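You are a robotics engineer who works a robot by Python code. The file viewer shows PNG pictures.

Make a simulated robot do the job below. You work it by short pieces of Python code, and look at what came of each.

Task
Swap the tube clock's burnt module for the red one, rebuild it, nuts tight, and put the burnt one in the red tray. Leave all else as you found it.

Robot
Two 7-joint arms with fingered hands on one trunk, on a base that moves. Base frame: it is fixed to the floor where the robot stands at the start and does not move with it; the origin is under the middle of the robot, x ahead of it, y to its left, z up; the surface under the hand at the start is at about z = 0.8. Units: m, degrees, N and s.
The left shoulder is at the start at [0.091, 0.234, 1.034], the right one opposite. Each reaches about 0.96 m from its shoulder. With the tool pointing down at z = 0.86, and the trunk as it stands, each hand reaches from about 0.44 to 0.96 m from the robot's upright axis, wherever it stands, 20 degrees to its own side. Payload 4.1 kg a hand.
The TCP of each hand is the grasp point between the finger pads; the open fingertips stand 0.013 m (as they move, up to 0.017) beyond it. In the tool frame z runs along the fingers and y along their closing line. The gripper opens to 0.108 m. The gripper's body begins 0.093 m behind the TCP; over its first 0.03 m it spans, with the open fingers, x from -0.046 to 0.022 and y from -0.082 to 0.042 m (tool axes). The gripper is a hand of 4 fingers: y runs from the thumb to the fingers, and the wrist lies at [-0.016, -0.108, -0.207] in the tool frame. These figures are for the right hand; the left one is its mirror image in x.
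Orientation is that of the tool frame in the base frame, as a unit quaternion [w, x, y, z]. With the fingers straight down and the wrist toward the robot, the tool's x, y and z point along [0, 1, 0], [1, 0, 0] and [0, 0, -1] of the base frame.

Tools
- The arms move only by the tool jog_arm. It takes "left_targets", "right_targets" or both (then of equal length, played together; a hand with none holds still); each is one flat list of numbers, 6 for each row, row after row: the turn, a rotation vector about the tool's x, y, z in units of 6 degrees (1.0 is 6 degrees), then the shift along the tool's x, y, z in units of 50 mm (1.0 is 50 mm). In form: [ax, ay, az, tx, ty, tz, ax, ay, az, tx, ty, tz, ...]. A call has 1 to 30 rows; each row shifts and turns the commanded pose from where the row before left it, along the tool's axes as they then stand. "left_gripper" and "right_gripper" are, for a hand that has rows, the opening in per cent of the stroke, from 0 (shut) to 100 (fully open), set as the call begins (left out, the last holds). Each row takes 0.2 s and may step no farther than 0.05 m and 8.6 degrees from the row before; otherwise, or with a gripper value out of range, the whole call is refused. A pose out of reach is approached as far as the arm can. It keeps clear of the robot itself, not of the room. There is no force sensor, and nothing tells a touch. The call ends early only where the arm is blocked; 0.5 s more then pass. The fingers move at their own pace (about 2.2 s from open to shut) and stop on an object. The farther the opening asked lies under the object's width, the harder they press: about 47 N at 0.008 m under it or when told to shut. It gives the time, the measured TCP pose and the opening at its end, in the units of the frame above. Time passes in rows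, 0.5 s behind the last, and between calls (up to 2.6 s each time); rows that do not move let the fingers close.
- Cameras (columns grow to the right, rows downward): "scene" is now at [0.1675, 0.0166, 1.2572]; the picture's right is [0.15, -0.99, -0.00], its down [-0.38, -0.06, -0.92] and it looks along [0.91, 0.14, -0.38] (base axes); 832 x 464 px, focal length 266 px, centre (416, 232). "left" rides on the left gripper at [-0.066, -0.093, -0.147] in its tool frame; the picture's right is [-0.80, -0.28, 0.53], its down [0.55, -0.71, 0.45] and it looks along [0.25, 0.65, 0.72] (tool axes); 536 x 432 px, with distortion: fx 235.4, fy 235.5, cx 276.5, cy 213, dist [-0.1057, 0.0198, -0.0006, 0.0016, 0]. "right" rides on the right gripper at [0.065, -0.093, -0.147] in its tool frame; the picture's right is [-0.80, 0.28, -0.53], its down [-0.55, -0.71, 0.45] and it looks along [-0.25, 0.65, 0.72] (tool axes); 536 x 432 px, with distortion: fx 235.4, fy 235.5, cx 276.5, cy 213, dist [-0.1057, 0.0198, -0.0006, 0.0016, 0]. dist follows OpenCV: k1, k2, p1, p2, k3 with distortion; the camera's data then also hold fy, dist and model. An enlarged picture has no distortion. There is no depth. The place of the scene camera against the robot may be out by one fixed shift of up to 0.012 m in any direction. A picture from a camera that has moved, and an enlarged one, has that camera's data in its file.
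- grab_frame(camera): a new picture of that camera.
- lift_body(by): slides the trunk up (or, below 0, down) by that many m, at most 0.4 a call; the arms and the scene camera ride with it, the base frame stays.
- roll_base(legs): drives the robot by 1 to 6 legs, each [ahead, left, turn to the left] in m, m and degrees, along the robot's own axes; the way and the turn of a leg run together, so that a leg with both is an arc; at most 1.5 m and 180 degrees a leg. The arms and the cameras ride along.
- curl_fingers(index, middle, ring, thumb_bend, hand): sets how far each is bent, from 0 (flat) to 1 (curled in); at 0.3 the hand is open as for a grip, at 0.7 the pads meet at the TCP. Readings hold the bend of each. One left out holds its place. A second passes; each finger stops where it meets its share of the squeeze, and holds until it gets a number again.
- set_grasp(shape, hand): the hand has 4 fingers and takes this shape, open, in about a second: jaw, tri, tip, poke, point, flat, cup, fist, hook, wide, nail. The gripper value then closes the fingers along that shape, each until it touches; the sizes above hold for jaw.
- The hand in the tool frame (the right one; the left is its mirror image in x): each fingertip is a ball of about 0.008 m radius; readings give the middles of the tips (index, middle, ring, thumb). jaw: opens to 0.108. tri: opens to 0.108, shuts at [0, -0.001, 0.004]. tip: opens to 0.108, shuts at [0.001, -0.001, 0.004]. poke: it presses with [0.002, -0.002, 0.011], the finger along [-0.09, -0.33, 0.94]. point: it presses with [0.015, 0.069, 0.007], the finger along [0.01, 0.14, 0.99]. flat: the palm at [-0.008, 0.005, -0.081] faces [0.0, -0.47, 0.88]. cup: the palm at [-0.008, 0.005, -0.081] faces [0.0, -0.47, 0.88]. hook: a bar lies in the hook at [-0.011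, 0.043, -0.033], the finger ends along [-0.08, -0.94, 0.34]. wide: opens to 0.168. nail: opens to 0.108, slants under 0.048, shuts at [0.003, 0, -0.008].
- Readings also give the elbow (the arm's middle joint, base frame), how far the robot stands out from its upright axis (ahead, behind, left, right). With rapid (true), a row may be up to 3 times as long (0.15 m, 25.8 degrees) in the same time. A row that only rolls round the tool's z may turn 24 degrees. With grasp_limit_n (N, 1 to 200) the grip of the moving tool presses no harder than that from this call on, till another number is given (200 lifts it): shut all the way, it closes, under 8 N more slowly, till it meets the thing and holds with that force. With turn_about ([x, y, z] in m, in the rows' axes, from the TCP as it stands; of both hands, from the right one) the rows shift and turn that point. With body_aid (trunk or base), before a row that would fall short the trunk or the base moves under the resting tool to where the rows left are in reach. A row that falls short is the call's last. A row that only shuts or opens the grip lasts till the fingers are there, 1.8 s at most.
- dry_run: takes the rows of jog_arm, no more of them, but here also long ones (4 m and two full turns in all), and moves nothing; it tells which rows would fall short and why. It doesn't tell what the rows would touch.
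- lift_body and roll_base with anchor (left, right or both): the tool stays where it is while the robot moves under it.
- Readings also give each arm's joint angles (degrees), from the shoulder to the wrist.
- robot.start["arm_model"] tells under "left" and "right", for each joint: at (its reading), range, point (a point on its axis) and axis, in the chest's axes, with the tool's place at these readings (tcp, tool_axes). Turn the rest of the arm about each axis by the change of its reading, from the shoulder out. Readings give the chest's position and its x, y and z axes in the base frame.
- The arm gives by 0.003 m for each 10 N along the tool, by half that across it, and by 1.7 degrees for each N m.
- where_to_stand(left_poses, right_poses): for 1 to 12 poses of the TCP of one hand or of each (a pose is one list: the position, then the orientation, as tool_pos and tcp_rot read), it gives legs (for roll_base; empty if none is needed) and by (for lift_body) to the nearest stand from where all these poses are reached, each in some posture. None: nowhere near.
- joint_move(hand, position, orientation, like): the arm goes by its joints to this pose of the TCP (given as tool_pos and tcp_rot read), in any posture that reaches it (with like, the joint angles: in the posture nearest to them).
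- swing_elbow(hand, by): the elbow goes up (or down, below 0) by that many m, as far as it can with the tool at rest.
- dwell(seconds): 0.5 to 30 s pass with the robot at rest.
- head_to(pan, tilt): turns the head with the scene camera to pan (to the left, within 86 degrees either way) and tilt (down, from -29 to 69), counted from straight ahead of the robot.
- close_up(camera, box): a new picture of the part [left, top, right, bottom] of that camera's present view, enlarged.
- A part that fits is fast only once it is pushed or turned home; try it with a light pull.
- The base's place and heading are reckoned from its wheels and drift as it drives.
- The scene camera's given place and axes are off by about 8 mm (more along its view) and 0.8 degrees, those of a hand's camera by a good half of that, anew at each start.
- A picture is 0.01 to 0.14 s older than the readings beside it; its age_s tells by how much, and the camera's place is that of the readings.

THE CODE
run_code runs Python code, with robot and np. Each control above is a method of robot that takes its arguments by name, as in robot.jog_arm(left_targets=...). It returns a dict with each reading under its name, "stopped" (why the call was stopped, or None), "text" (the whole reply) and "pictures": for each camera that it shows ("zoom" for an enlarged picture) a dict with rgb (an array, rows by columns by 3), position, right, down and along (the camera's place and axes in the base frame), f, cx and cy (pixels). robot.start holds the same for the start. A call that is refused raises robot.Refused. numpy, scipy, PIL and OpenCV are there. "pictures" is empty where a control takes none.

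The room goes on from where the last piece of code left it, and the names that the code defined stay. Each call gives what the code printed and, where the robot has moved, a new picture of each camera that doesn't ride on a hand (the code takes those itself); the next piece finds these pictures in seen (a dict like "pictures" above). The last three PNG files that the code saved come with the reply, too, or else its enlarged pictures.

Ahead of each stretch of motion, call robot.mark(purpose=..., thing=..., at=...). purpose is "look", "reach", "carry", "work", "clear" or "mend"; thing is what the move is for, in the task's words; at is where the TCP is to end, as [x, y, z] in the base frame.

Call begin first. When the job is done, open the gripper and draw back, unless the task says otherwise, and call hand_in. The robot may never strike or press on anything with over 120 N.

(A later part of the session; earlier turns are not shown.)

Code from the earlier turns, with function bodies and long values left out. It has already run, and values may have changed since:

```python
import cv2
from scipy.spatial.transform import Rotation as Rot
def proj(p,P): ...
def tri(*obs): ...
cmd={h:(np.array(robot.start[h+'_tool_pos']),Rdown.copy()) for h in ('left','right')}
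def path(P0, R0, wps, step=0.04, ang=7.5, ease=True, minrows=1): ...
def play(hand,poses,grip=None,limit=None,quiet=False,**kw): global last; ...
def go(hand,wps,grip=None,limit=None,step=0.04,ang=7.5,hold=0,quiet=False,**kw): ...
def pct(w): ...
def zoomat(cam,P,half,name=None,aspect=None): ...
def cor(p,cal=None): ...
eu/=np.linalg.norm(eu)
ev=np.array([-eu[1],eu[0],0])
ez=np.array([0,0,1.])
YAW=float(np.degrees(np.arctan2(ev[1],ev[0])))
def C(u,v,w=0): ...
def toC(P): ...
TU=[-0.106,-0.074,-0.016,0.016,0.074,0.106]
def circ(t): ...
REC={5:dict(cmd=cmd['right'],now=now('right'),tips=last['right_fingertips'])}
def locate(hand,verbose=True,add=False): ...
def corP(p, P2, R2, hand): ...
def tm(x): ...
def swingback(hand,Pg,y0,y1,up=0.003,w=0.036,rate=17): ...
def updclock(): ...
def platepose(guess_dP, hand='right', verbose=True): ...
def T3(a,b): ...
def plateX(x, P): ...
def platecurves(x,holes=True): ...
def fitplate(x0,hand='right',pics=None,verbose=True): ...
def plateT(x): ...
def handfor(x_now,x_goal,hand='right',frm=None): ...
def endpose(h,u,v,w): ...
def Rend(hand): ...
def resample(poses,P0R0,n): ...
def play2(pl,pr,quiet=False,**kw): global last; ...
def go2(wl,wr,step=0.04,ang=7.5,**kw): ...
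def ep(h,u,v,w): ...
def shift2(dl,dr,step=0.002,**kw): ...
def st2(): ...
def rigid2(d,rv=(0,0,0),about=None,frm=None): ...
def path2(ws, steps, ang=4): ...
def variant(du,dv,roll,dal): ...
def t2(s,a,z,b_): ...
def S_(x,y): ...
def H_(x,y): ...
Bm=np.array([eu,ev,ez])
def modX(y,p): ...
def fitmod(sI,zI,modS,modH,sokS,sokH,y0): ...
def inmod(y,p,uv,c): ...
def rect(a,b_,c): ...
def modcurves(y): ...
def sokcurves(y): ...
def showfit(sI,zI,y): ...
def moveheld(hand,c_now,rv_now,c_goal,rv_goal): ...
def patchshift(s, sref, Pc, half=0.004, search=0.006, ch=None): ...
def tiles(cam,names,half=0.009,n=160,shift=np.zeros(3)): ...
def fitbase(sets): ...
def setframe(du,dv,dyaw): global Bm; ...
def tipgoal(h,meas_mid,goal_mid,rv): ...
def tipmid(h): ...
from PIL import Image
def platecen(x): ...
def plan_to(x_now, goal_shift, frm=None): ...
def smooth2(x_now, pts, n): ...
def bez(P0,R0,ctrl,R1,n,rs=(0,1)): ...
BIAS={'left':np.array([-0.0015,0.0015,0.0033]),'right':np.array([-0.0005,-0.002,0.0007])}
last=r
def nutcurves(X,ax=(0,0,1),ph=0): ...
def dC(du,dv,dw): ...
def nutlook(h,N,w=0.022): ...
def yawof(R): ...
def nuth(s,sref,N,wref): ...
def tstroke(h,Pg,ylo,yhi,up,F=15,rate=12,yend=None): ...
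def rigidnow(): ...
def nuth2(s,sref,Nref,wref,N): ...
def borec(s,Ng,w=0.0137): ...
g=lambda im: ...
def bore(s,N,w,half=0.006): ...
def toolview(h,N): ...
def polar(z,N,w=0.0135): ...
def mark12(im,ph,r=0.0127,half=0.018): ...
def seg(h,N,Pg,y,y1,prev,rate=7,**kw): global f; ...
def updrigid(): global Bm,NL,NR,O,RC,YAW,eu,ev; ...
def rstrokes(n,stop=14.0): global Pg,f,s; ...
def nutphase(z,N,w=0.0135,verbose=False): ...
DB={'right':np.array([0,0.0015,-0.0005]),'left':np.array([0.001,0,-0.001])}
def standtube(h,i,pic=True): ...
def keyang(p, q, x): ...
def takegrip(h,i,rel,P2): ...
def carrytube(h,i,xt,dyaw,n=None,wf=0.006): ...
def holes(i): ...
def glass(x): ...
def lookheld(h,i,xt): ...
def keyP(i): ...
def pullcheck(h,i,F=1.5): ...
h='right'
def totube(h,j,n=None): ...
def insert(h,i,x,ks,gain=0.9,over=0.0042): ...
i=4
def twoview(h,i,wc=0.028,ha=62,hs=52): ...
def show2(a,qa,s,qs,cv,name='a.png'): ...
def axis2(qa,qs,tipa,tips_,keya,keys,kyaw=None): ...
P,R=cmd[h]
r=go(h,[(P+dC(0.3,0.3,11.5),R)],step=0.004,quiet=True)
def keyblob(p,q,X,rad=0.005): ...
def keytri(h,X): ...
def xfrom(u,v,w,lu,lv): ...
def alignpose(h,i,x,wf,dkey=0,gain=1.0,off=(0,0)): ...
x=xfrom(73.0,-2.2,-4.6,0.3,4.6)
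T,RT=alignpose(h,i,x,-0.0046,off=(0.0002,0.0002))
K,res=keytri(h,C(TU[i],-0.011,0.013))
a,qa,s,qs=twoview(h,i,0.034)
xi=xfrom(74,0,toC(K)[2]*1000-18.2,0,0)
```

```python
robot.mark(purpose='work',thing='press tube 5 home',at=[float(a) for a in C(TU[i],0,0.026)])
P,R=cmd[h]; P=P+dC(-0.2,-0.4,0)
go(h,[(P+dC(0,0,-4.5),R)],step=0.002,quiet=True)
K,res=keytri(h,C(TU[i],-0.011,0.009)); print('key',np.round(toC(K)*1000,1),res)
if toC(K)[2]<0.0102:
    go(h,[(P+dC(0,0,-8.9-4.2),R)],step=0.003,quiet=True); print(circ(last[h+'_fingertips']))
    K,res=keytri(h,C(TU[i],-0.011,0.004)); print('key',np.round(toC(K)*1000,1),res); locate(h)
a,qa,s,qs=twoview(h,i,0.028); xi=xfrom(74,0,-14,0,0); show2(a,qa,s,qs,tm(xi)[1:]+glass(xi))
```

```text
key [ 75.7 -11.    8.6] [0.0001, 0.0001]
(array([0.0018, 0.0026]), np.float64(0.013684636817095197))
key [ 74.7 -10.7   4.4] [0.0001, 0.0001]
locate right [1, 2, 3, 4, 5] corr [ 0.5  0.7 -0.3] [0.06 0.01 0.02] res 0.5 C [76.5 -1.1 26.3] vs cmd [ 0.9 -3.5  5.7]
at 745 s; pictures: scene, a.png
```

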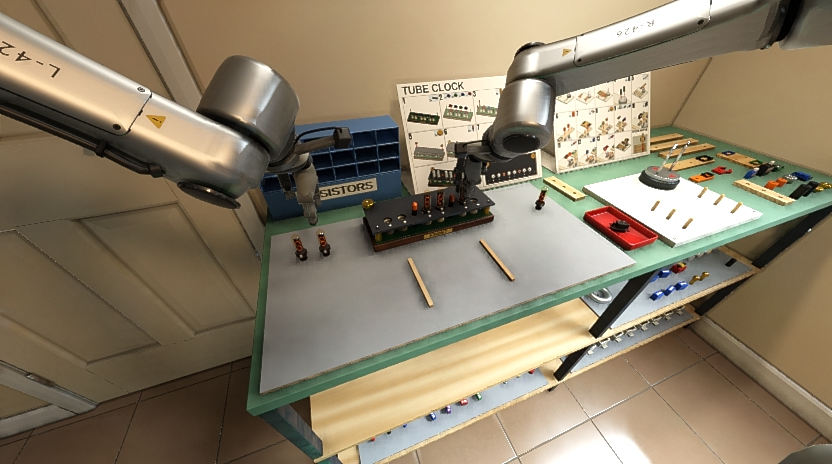

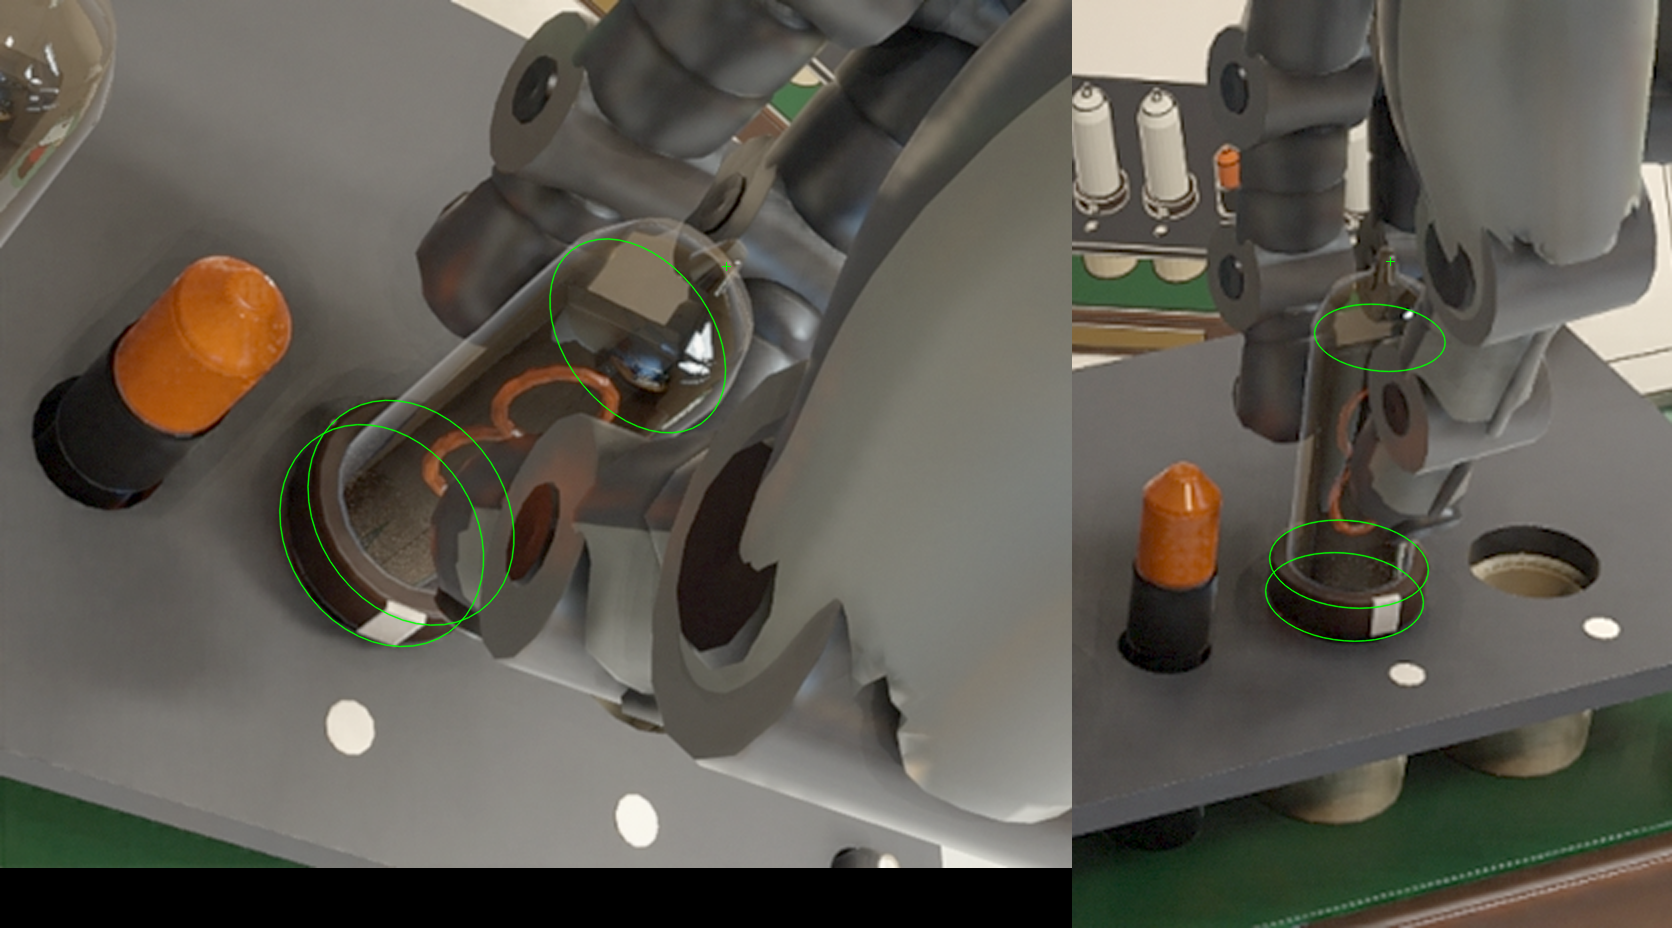

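```python
sh,s0,s1,z=pullcheck(h,i)
assert abs(sh[0])<0.5
i=5; DB['right']=np.array([-0.003,0.002,0])
ps=totube(h,i)
robot.mark(purpose='reach',thing='tube 6',at=[float(a) for a in REC[i]['park'][0]])
play(h,ps,grip=pct(0.035),limit=20,quiet=True)
x,P2,pp=standtube(h,i); print('key',keyang(pp[2],pp[3],x))
s=zoomat('scene',C(0.03,0,0.025),60); Image.fromarray(g(s['rgb'])).save('b.png')
```

```text
pull: tube rose (-0.47, 0.12, 0.99) grip [2.  0.5] 15.3 TCP w 31.3
[[73, -1, 30], [73, -1, 30], [73, -1, 41], [75, -1, 64], [90, -3, 86], [116, -6, 95], [144, -9, 96], [171, -12, 94], [199, -15, 89], [226, -18, 82], [252, -21, 72], [272, -24, 61], [283, -25, 48], [285, -25, 40]]
tube 5 foot [ 0.6768 -0.4115  0.8172] vs park cmd [-1.8 -5.4 -1. ] rel TCP [  0.2  -5.9 -97.6] TCP-cmd [ 1.  -1.5  0.8] [20, 65] 0.11
key (-10.0, 142)
at 751 s; pictures: scene, a.png, b.png
```

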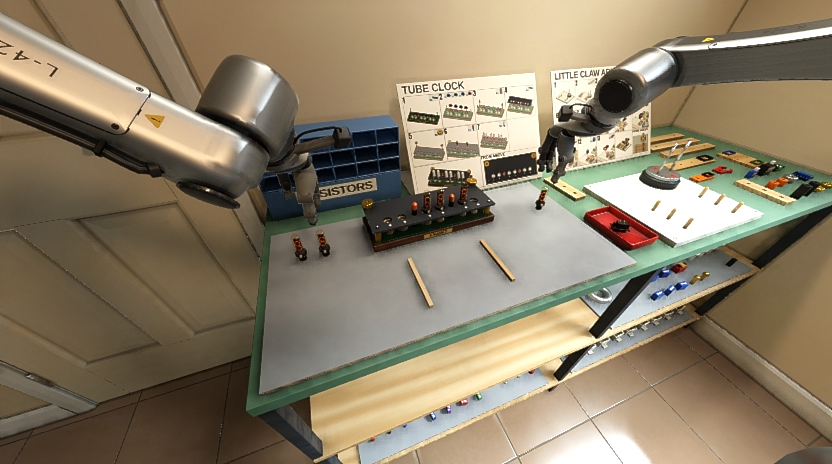

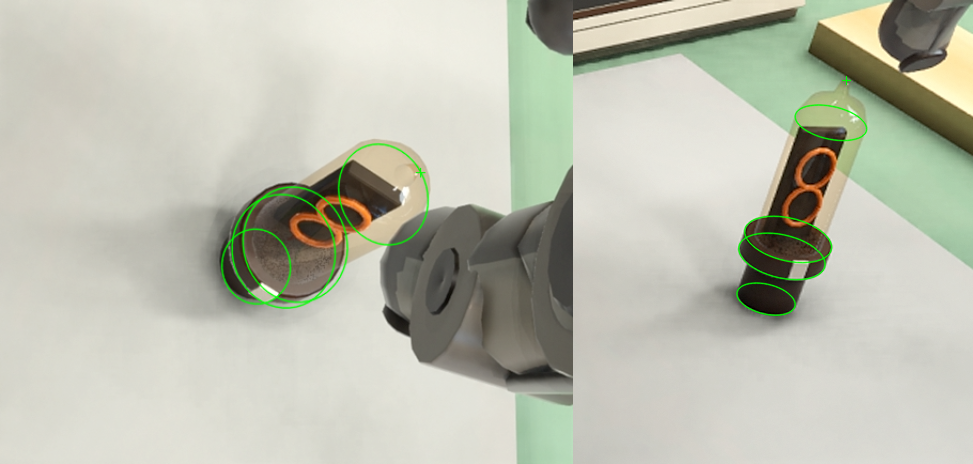

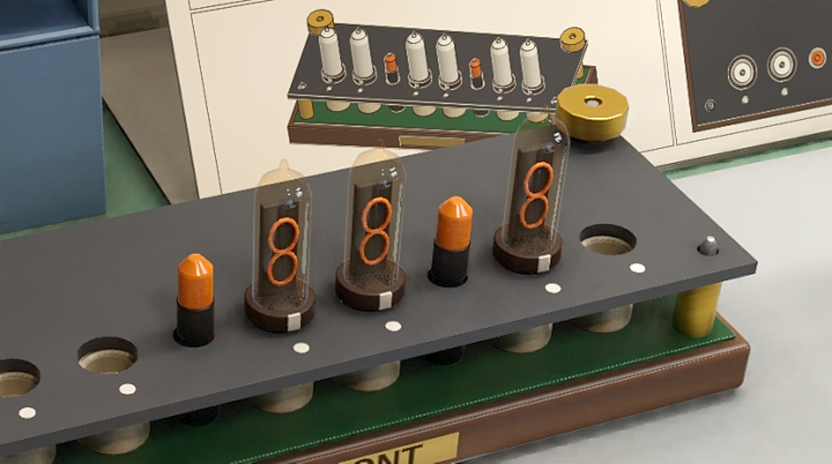

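```python
updrigid()
c=takegrip(h,i,[-0.0003,-0.0056],P2)
assert 0.0128<c[1]<0.016
BIAS['right']=np.array([0.001,-0.003,0.001])
ps=carrytube(h,i,np.array([0.0008,-0.002,0.0418]),1.5,wf=0.0055)
robot.mark(purpose='carry',thing='tube 6',at=[float(a) for a in C(TU[i],0,0.027)])
r=play(h,ps,quiet=True); print(circ(r[h+'_fingertips']))
x,xt,ks=lookheld(h,i,np.array([0.0008,-0.002,0.0418]))
K,res=keytri(h,x[:3]-0.011*ev+0.018*ez); print('key',np.round(toC(K)*1000,1),res)
```

```text
clock moved [-0.08 -0.05  0.  ] 0.02
grip [3.5 0.8] 14.4 [[0.0102, 0.0136, 0.0037], [-0.0095, 0.007, 0.0031], [-0.0268, -0.0072, -0.0617], [-0.0003, -0.0131, 0.0023]] [0.6773, -0.4139, 0.8581]
[[292, -28, -45], [292, -28, -22], [288, -28, 7], [277, -27, 33], [255, -26, 52], [229, -23, 62], [201, -21, 66], [172, -17, 67], [144, -12, 63], [119, -6, 52], [108, -2, 31], [106, 0, 14], [106, 0, 5]]
(array([0.0042, 0.0037]), np.float64(0.013875513886998432))
locate right [1, 2, 3, 4, 5] corr [-0.5  0.9 -0.4] [0.   0.   0.02] res 0.3 C [106.5   2.2  46.2] vs cmd [ 1.1 -2.7 -0.1]
tube foot [ 0.6575 -0.2232  0.8781] C [105.3   0.2   4.4] lean uv [-4.1  7.7] tool [ 1.1 -2.  41.8] [62, 73] 0.49
key ((18.8, 181), (18.6, 168)) YAW 13.8
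key [104.7  -9.4  24.1] [0.0, 0.0]
at 757 s; pictures: scene, a.png
```

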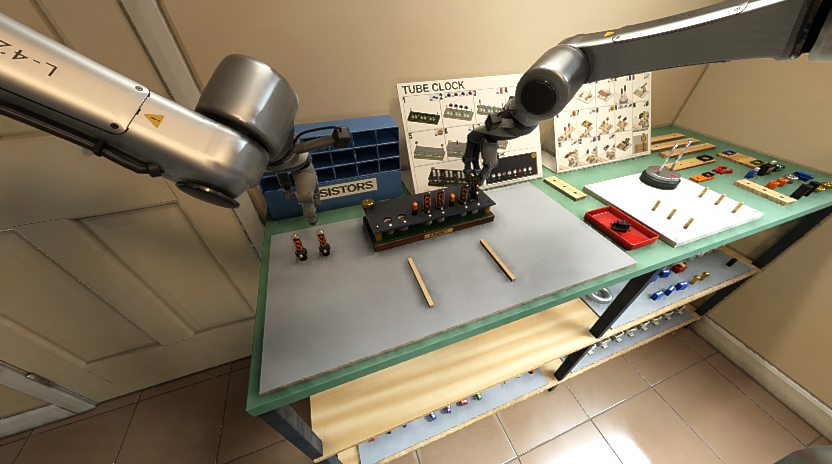

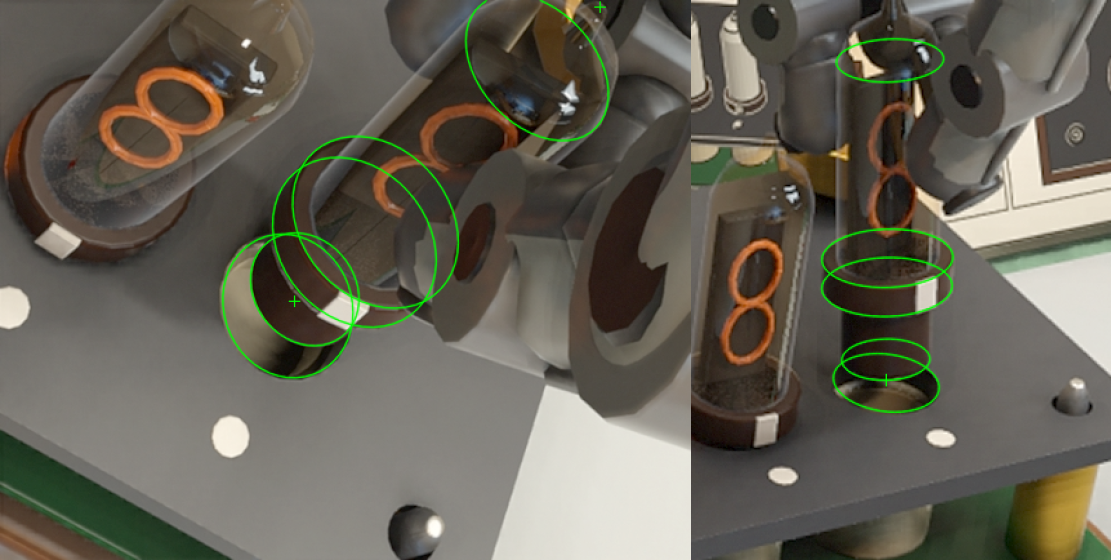

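```python
T,RT=alignpose(h,i,x,0.0018,dkey=YAW-np.mean([k[0] for k in ks]),gain=1.0,off=(0.0,-0.0002))
play(h,path(*cmd[h],[(T,RT)],0.003,3.5,ease=False,minrows=2),quiet=True); print(circ(last[h+'_fingertips']))
x,xt,ks=lookheld(h,i,xt)
K,res=keytri(h,x[:3]-0.011*ev+0.018*ez); print('key',np.round(toC(K)*1000,1),res)
a,qa,s,qs=twoview(h,i,0.04); xi=xfrom(106,0,toC(K)[2]*1000-18.2,0,0); show2(a,qa,s,qs,tm(xi)+glass(xi))
```

```text
(array([0.0039, 0.0034]), np.float64(0.013490303370489233))
locate right [1, 2, 3, 4, 5] corr [ 0.  -0.3  0.2] [0.04 0.01 0.01] res 0.3 C [110.2  -4.1  44.2] vs cmd [ 1.4 -3.   0.9]
tube foot [ 0.6573 -0.2243  0.8765] C [106.4  -0.2   2.8] lean uv [0.3 0.1] tool [ 1.1 -2.1 41.7] [62, 64] 0.46
key ((9.2, 150), (8.7, 138)) YAW 13.8
key [105.3 -12.2  21.1] [0.0, 0.0]
at 758 s; pictures: scene, a.png
```

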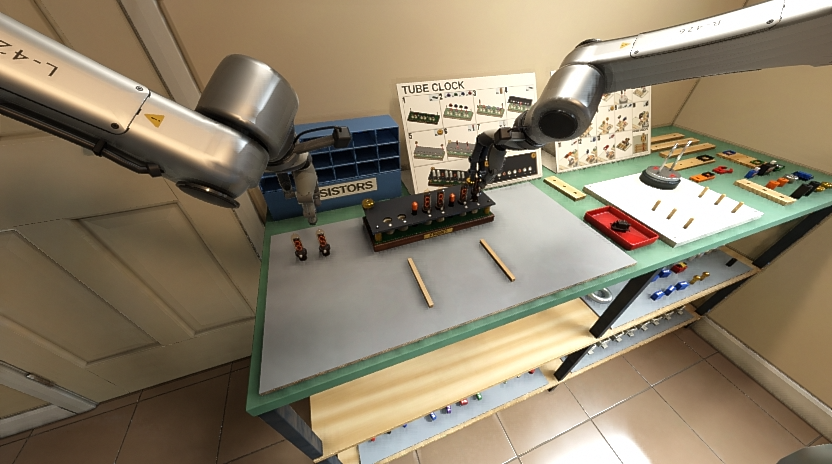

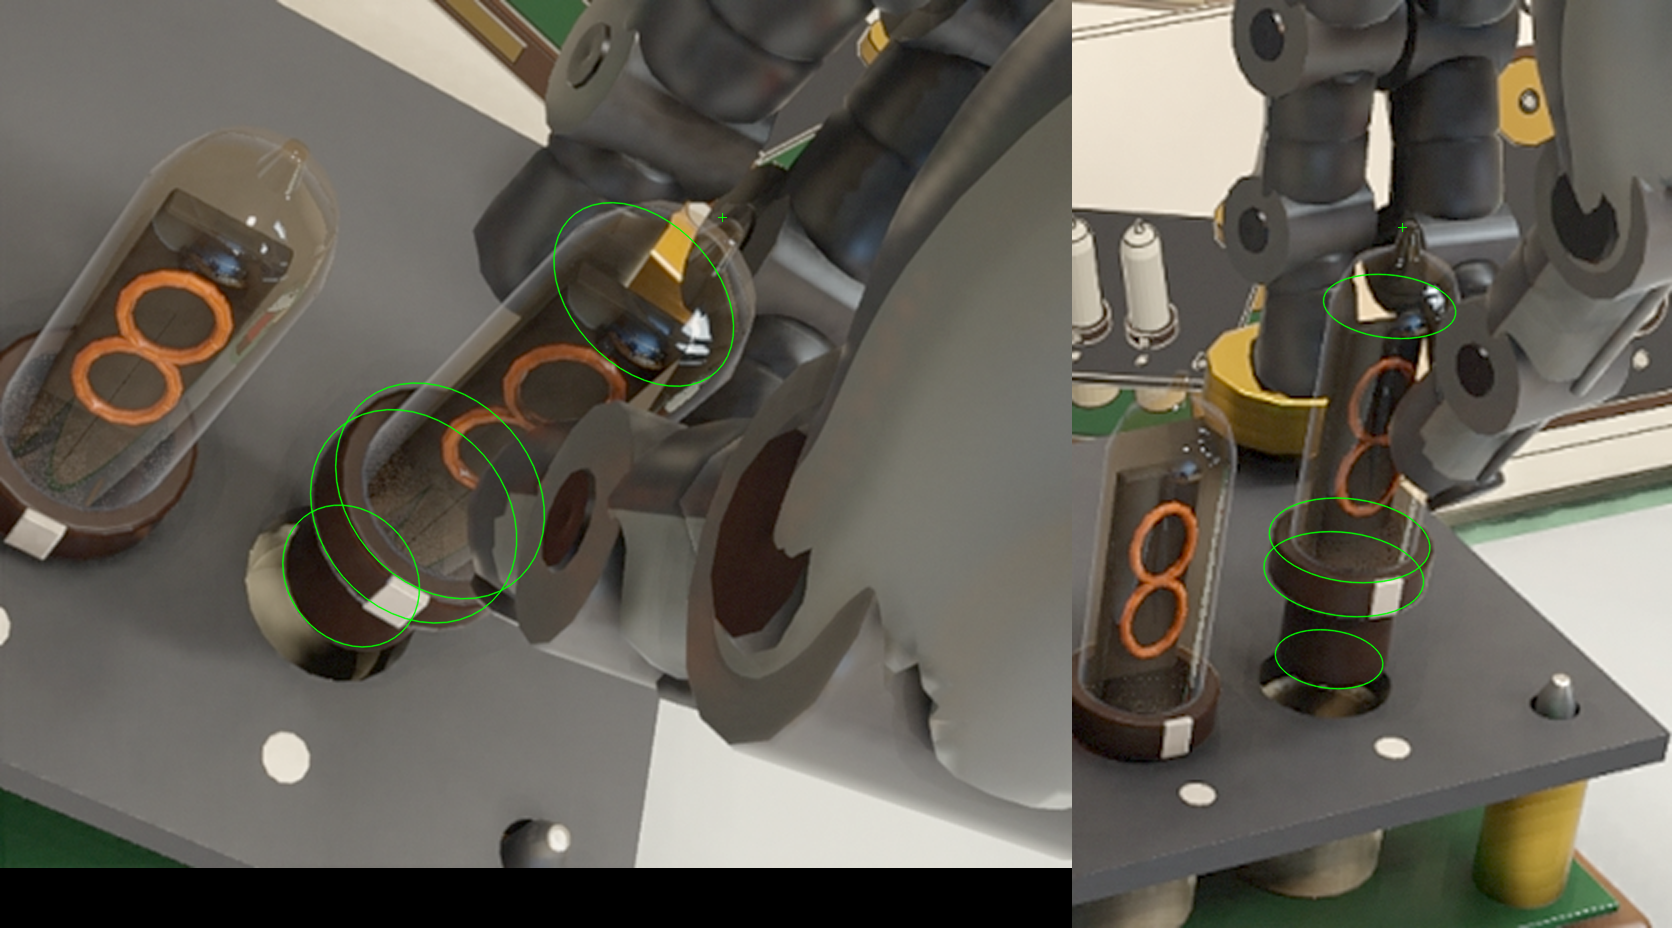

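```python
def insert2(h,i,x,ks,gain=0.7,off=(0.0,0.0),over=0.0042):
    dk=YAW-np.mean([k[0] for k in ks]); assert abs(dk)<12
    w0=min(0.0012,toC(x[:3])[2]-0.001)
    T,RT=alignpose(h,i,x,w0,dkey=dk,gain=gain,off=off); P,R=cmd[h]; T=T-[0,0,w0]
    robot.mark(purpose='work',thing='press tube %d home'%(i+1),at=[float(a) for a in C(TU[i],0,0.027)])
    ps=path(P,R,[(T+[0,0,w0],RT)],0.002,2.5,ease=False,minrows=1)+path(T+[0,0,w0],RT,[(T-[0,0,0.002],RT,0.002),(T-[0,0,0.0095],RT,0.003)],ease=False)
    r=play(h,ps,quiet=True); K,res=keytri(h,C(TU[i],-0.011,0.0095)); print('entering: key',np.round(toC(K)*1000,1),res,circ(r[h+'_fingertips']))
    if toC(K)[2]>0.0105: return False
    r=go(h,[(T-[0,0,0.0138+over],RT)],step=0.003,quiet=True)
    K,res=keytri(h,C(TU[i],-0.011,0.004)); print('pressed: key',np.round(toC(K)*1000,1),res,circ(r[h+'_fingertips'])); locate(h)
    return toC(K)[2]<0.005
ok=insert2(h,i,x,ks,off=(0.0,0.0002))
if ok: sh,s0,s1,z=pullcheck(h,i)
a,qa,s,qs=twoview(h,i,0.028); xi=xfrom(TU[i]*1000,0,-14,0,0); show2(a,qa,s,qs,tm(xi)[1:]+glass(xi))
```

```text
entering: key [106.4 -11.   14.4] [0.0001, 0.0001] (array([0.0018, 0.0039]), np.float64(0.01376066165156765))
at 760 s; pictures: scene, a.png
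```

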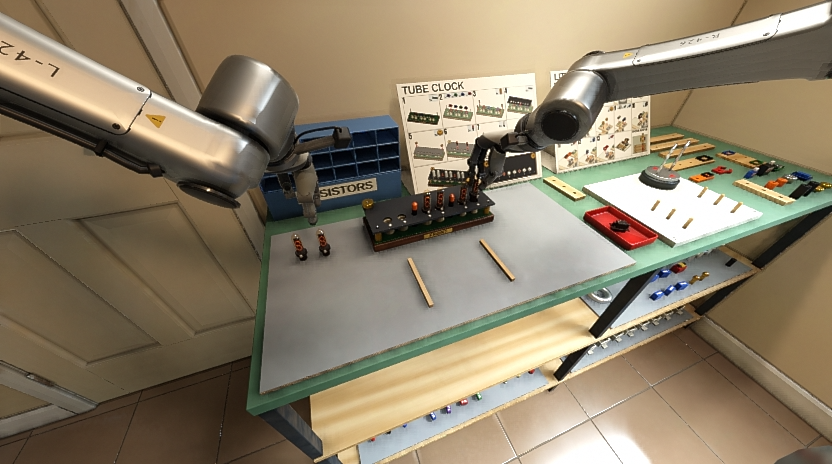

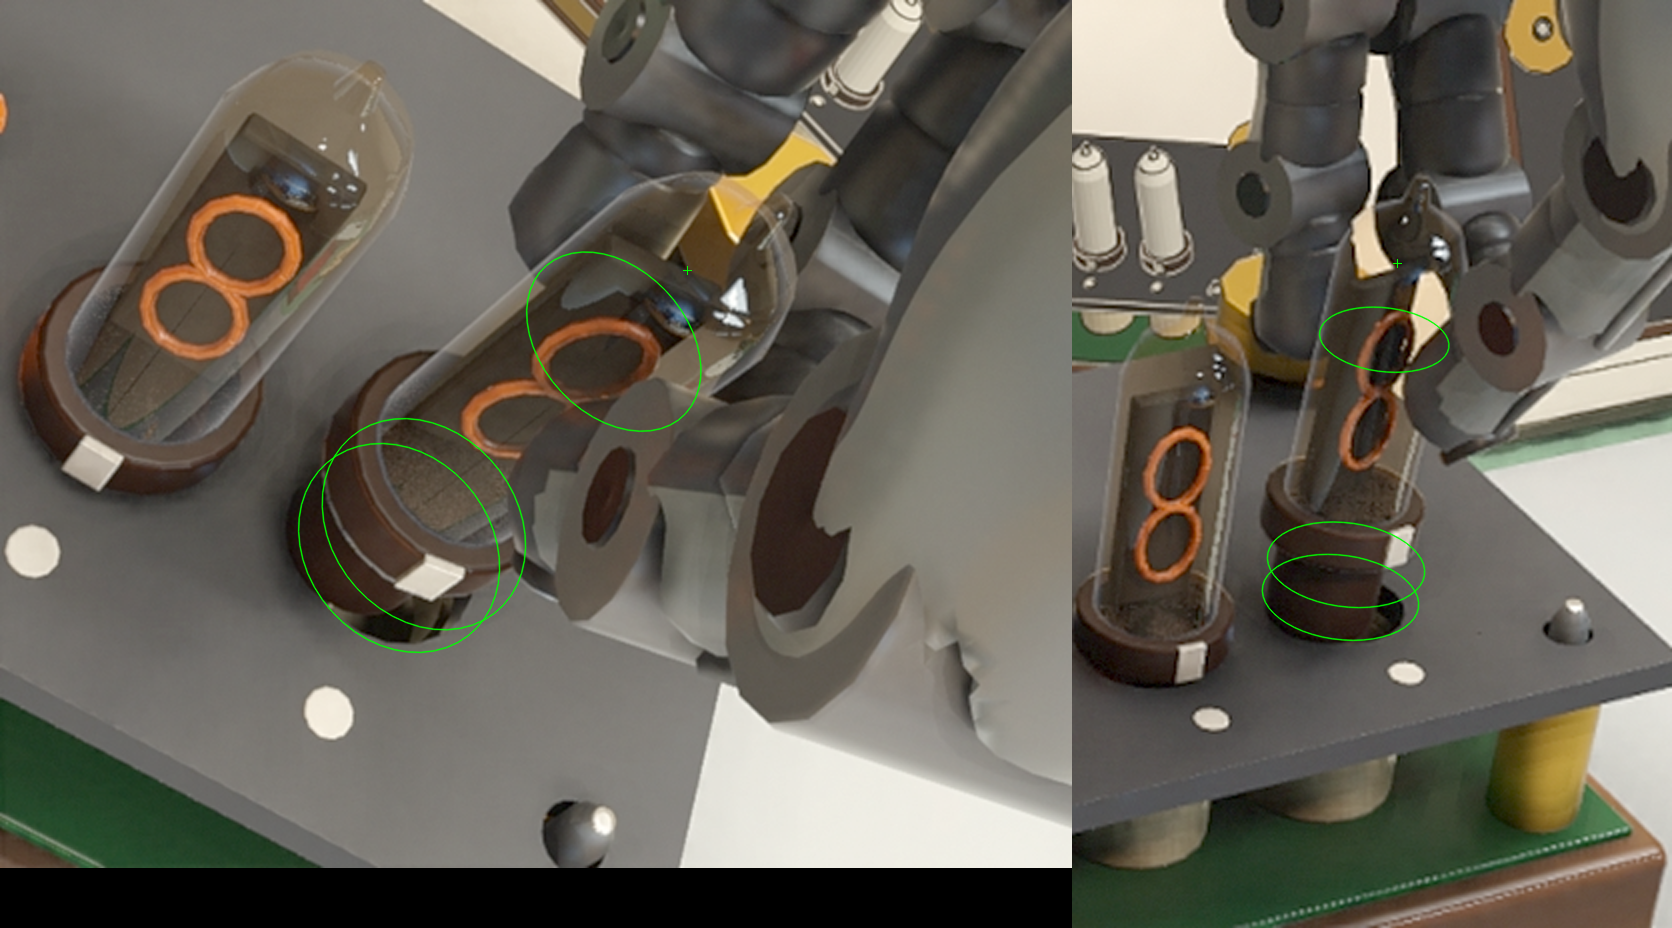

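```python
def axis2(qa,qs,tipa,tips_,keya,keys,kyaw=None):
    T,r1=tri((qa,*tipa),(qs,*tips_)); K,r2=tri((qa,*keya),(qs,*keys))
    ky=np.radians(YAW if kyaw is None else kyaw); fwd=np.array([np.cos(ky),np.sin(ky),0]); c=K+0.0113*fwd
    for _ in range(3):
        ax=(T-c)/np.linalg.norm(T-c); d=fwd-(fwd@ax)*ax; c=K+0.0113*d/np.linalg.norm(d)
    foot=c-0.018*ax
    print('tip',np.round(toC(T)*1000,1),r1,'key',np.round(toC(K)*1000,1),r2,'len',round(np.linalg.norm(T-foot)*1000,1),'foot',np.round(toC(foot)*1000,1),'lean',np.round(np.degrees([ax@eu,ax@ev]),1))
    return np.r_[foot,ax[0]/ax[2],ax[1]/ax[2]]
locate(h)
x=axis2(qa,qs,(392.5,104),(440.5,89),(214.5,288.5),(429.5,273),kyaw=YAW+8)
show2(a,qa,s,qs,tm(x)+glass(x)+holes(i),'b.png')
print(last[h+'_fingertips'])
```

```text
locate right [1, 2, 3, 4, 5] corr [ 1.7  0.7 -0.3] [-0.03 -0.02  0.02] res 0.2 C [110.5  -3.1  39.1] vs cmd [ 1.8 -3.4  8. ]
tip [107.5  -0.6  68.9] [0.0004, 0.0004] key [105.  -13.2  17.8] [0.0, 0.0] len 69.5 foot [102.   -2.5  -0.4] lean [4.5 1.6]
[[0.0094, 0.0153, 0.0047], [-0.0105, -0.0024, -0.0021], [-0.0266, -0.0039, -0.0712], [0.0015, -0.0099, 0.0022]]
at 760 s; pictures: b.png
```

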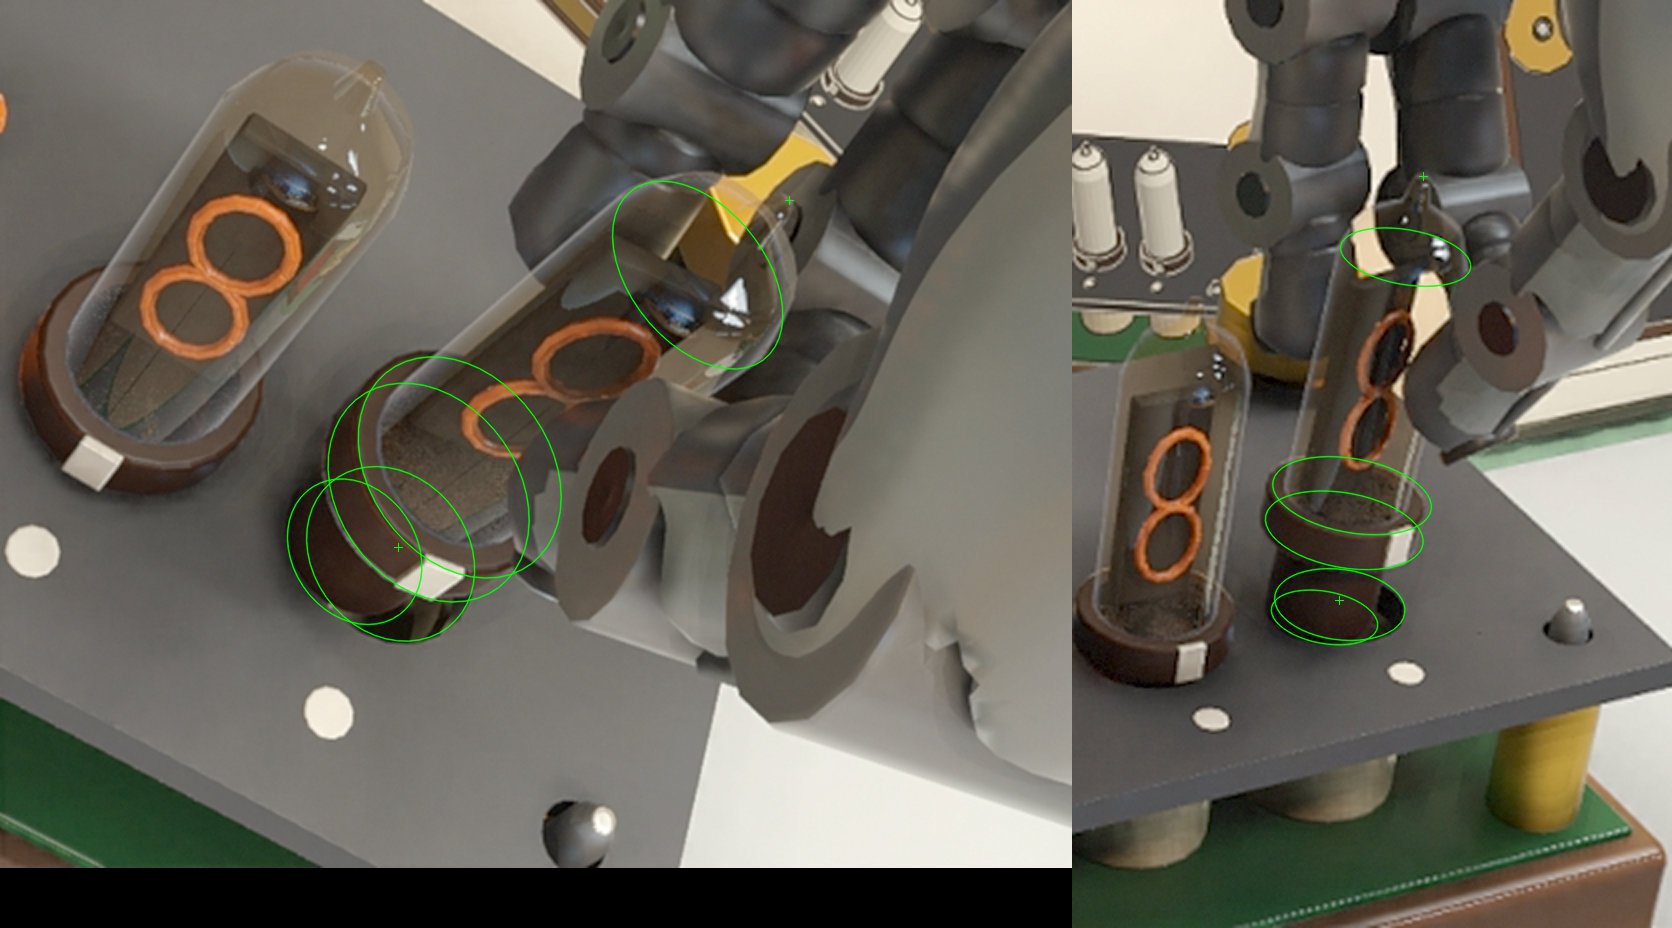

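```python
P,R=cmd[h]
robot.mark(purpose='mend',thing='tube 6, back over its hole',at=[float(a) for a in P+[0,0,0.010]])
r=go(h,[(P+dC(0,0,8.5),R),(P+dC(3.0,2.0,9.8),R)],step=0.0035,quiet=True); print(circ(r[h+'_fingertips']),r[h+'_fingertips'])
x,xt,ks=lookheld(h,i,xt+[0.002,0,0])
a,qa,s,qs=twoview(h,i,0.04); show2(a,qa,s,qs,tm(x)+glass(x)+holes(i))
```

```text
(array([0.0026, 0.0035]), np.float64(0.014500002372259518)) [[0.0119, 0.0146, 0.0045], [-0.0103, -0.0032, -0.0011], [-0.0266, -0.0039, -0.0712], [0.001, -0.0109, 0.0021]]
locate right [1, 2, 3, 4, 5] corr [ 0.5  0.4 -0.7] [-0.02 -0.01  0.05] res 0.3 C [113.7  -0.6  43. ] vs cmd [ 2.3 -3.5  2.2]
tube foot [ 0.6592 -0.2228  0.8753] C [105.3   2.    1.6] lean uv [ 3.1 -1.7] tool [ 5.6 -3.1 41.8] [56, 55] 0.45
key ((29.8, 154), (29.4, 133)) YAW 13.8
at 761 s; pictures: scene, a.png
```

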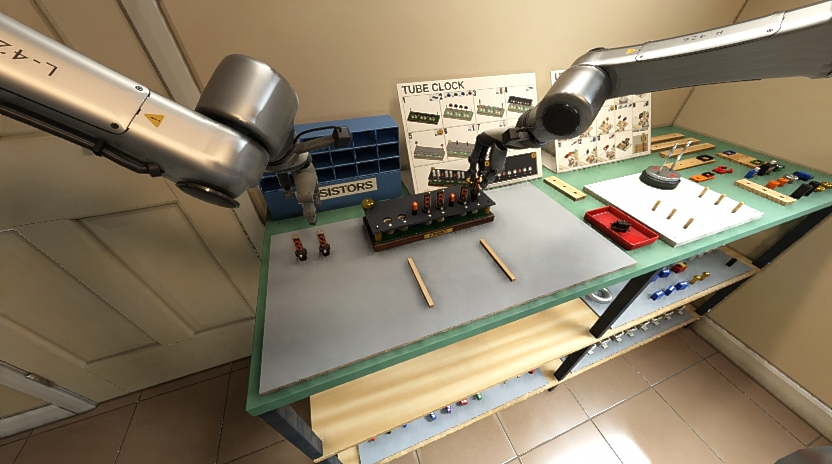

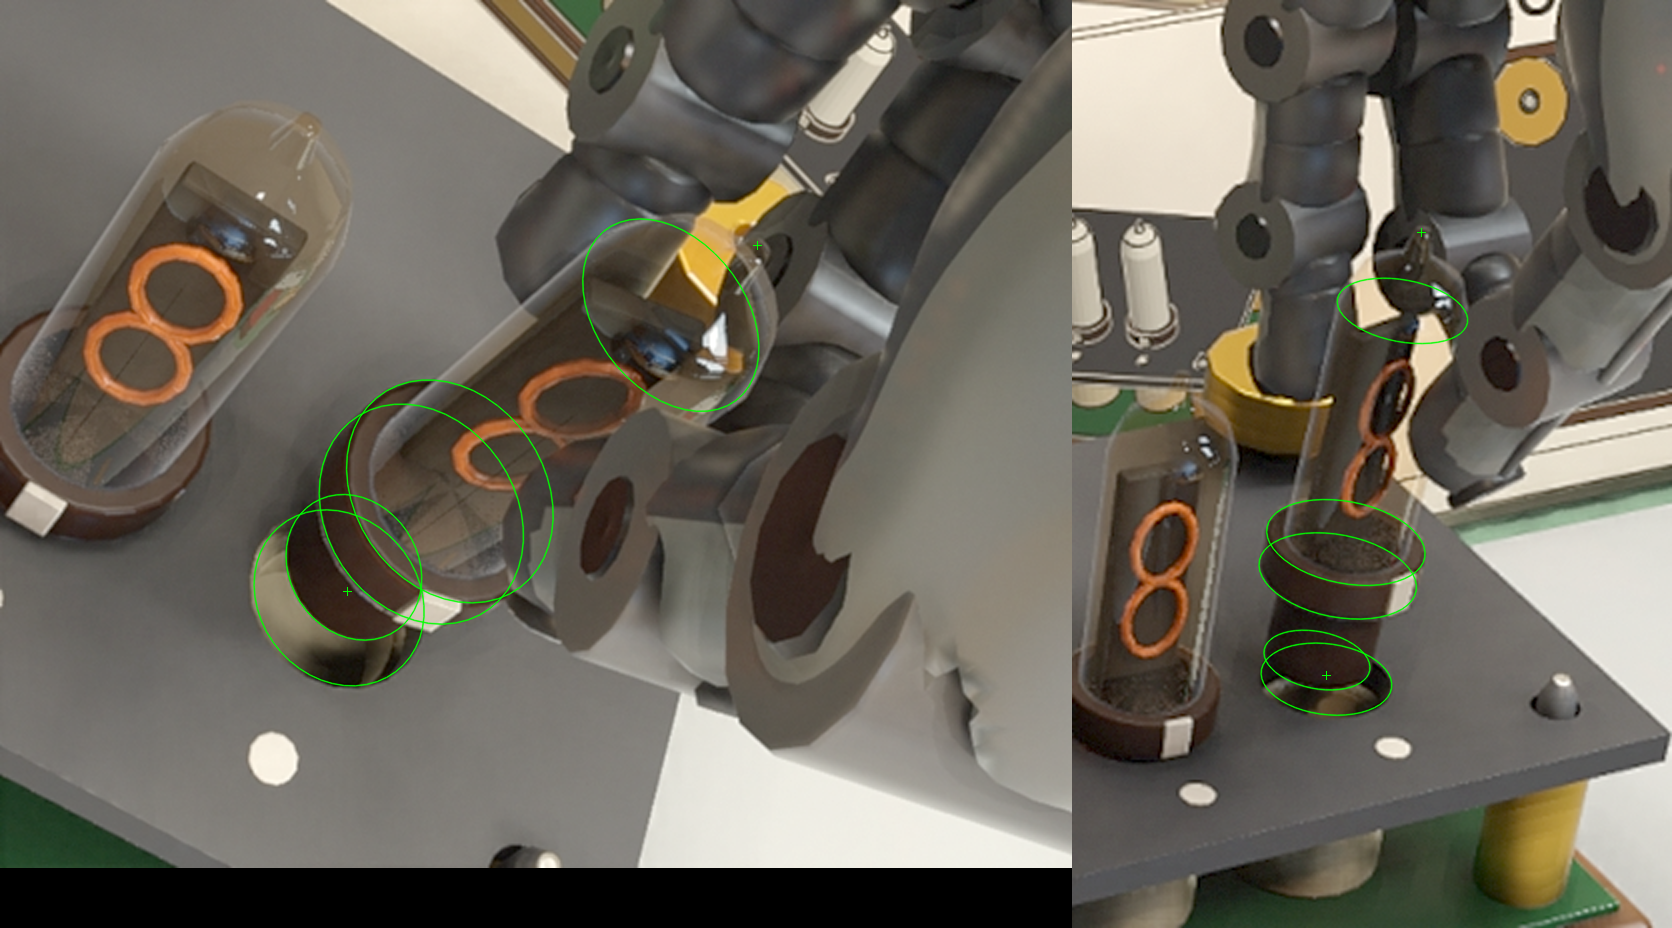

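```python
T,RT=alignpose(h,i,x,0.0012,dkey=0,gain=0.8,off=(-0.0001,-0.0005))
r=play(h,[(T,RT),(T,RT),(T-[0,0,0.002],RT),(T-[0,0,0.005],RT)],quiet=True); print(circ(r[h+'_fingertips']),r[h+'_fingertips'])
x,xt,ks=lookheld(h,i,xt)
a,qa,s,qs=twoview(h,i,0.035); show2(a,qa,s,qs,tm(x)+glass(x)+holes(i))
```

```text
(array([0.0028, 0.0032]), np.float64(0.014591257378363087)) [[0.0139, 0.0127, 0.0053], [-0.0103, -0.0032, -0.0011], [-0.0266, -0.0039, -0.0712], [0.0015, -0.0113, 0.0028]]
locate right [1, 2, 3, 4, 5] corr [ 0.6 -0.7  0.7] [-0.01 -0.   -0.02] res 0.5 C [112.5  -2.6  37. ] vs cmd [ 1.9 -3.6  1.2]
tube foot [ 0.6575 -0.2235  0.8696] C [105.6   0.1  -4.1] lean uv [-3.7 -7.2] tool [ 5.9 -1.5 41.3] [49, 42] 0.66
key ((35.1, 158), (35.3, 136)) YAW 13.8
at 763 s; pictures: scene, a.png
```

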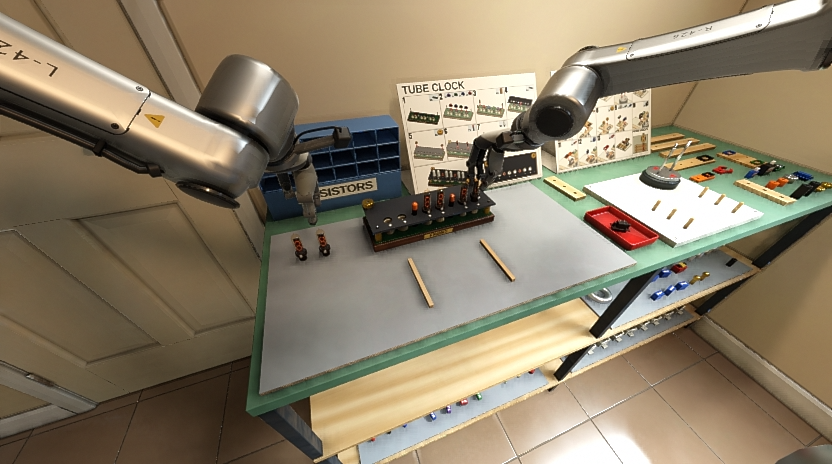

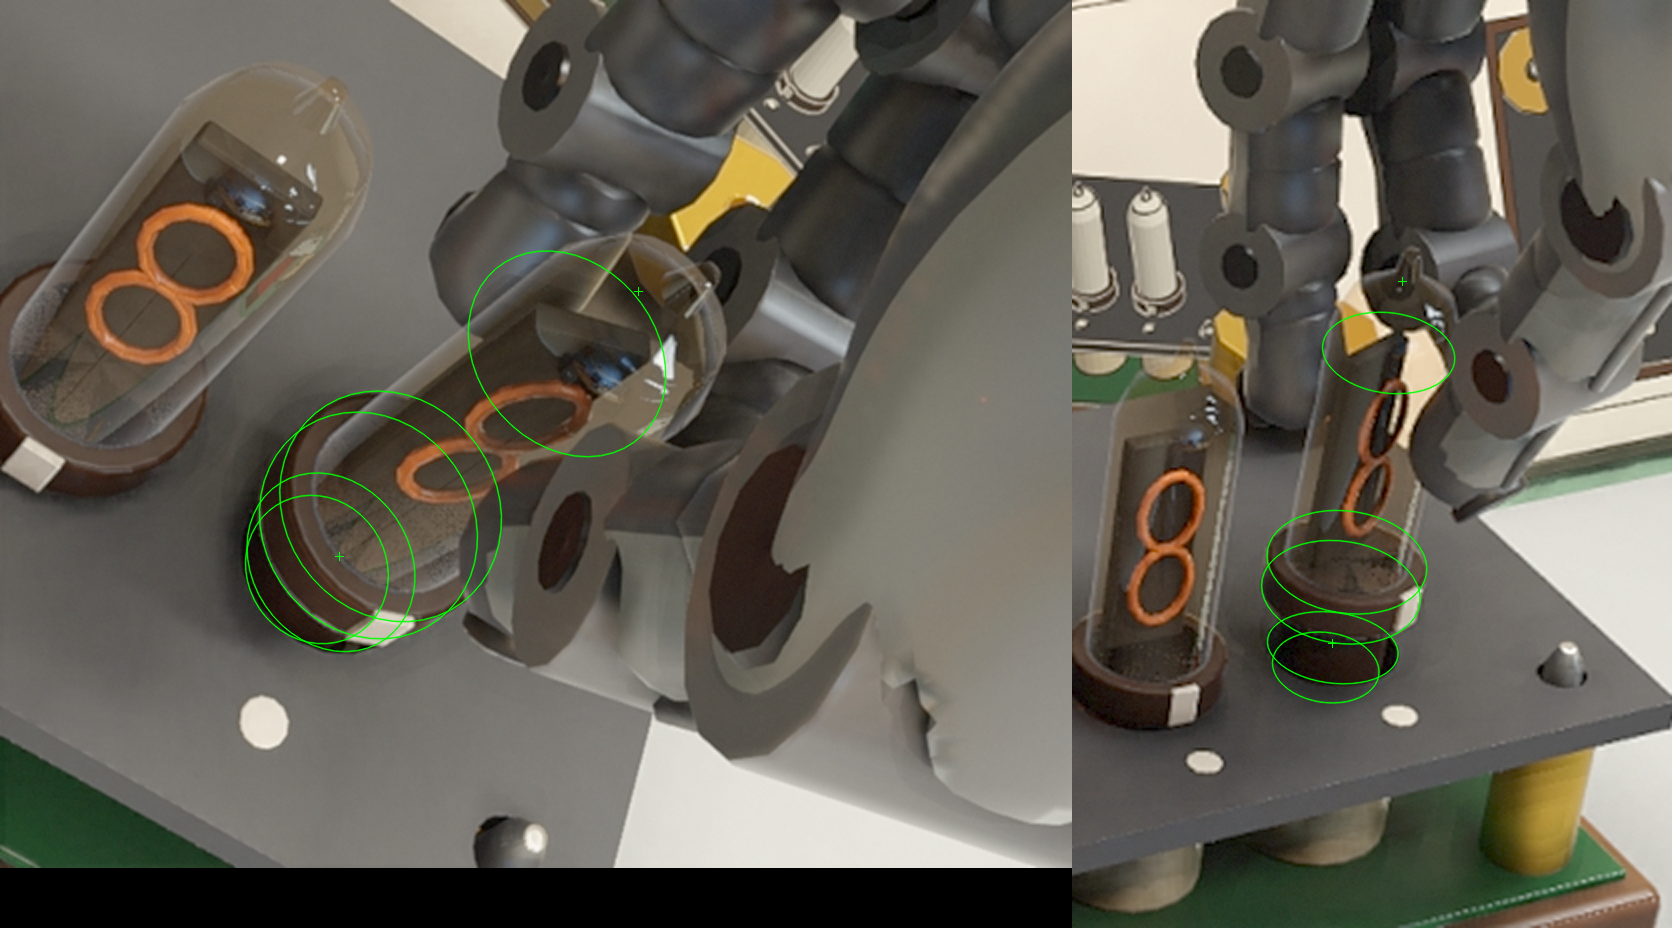

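```python
x=axis2(qa,qs,(356,135),(437,124.5),(190,315),(434,303.5),kyaw=35)
show2(a,qa,s,qs,tm(x)+glass(x)+holes(i))
print(np.round(Bm@cmd[h][1],3), yawof(cmd[h][1]))
```

```text
tip [106.   -3.1  66.4] [0.0001, 0.0001] key [108.2 -13.6  14.2] [0.0002, 0.0002] len 70.1 foot [103.4  -3.   -3.6] lean [ 2.2 -0.1]
[[-0.999 -0.025 -0.024]
 [-0.028  0.994  0.11 ]
 [ 0.022  0.11  -0.994]] 15.206015320332813
at 763 s; pictures: a.png
```

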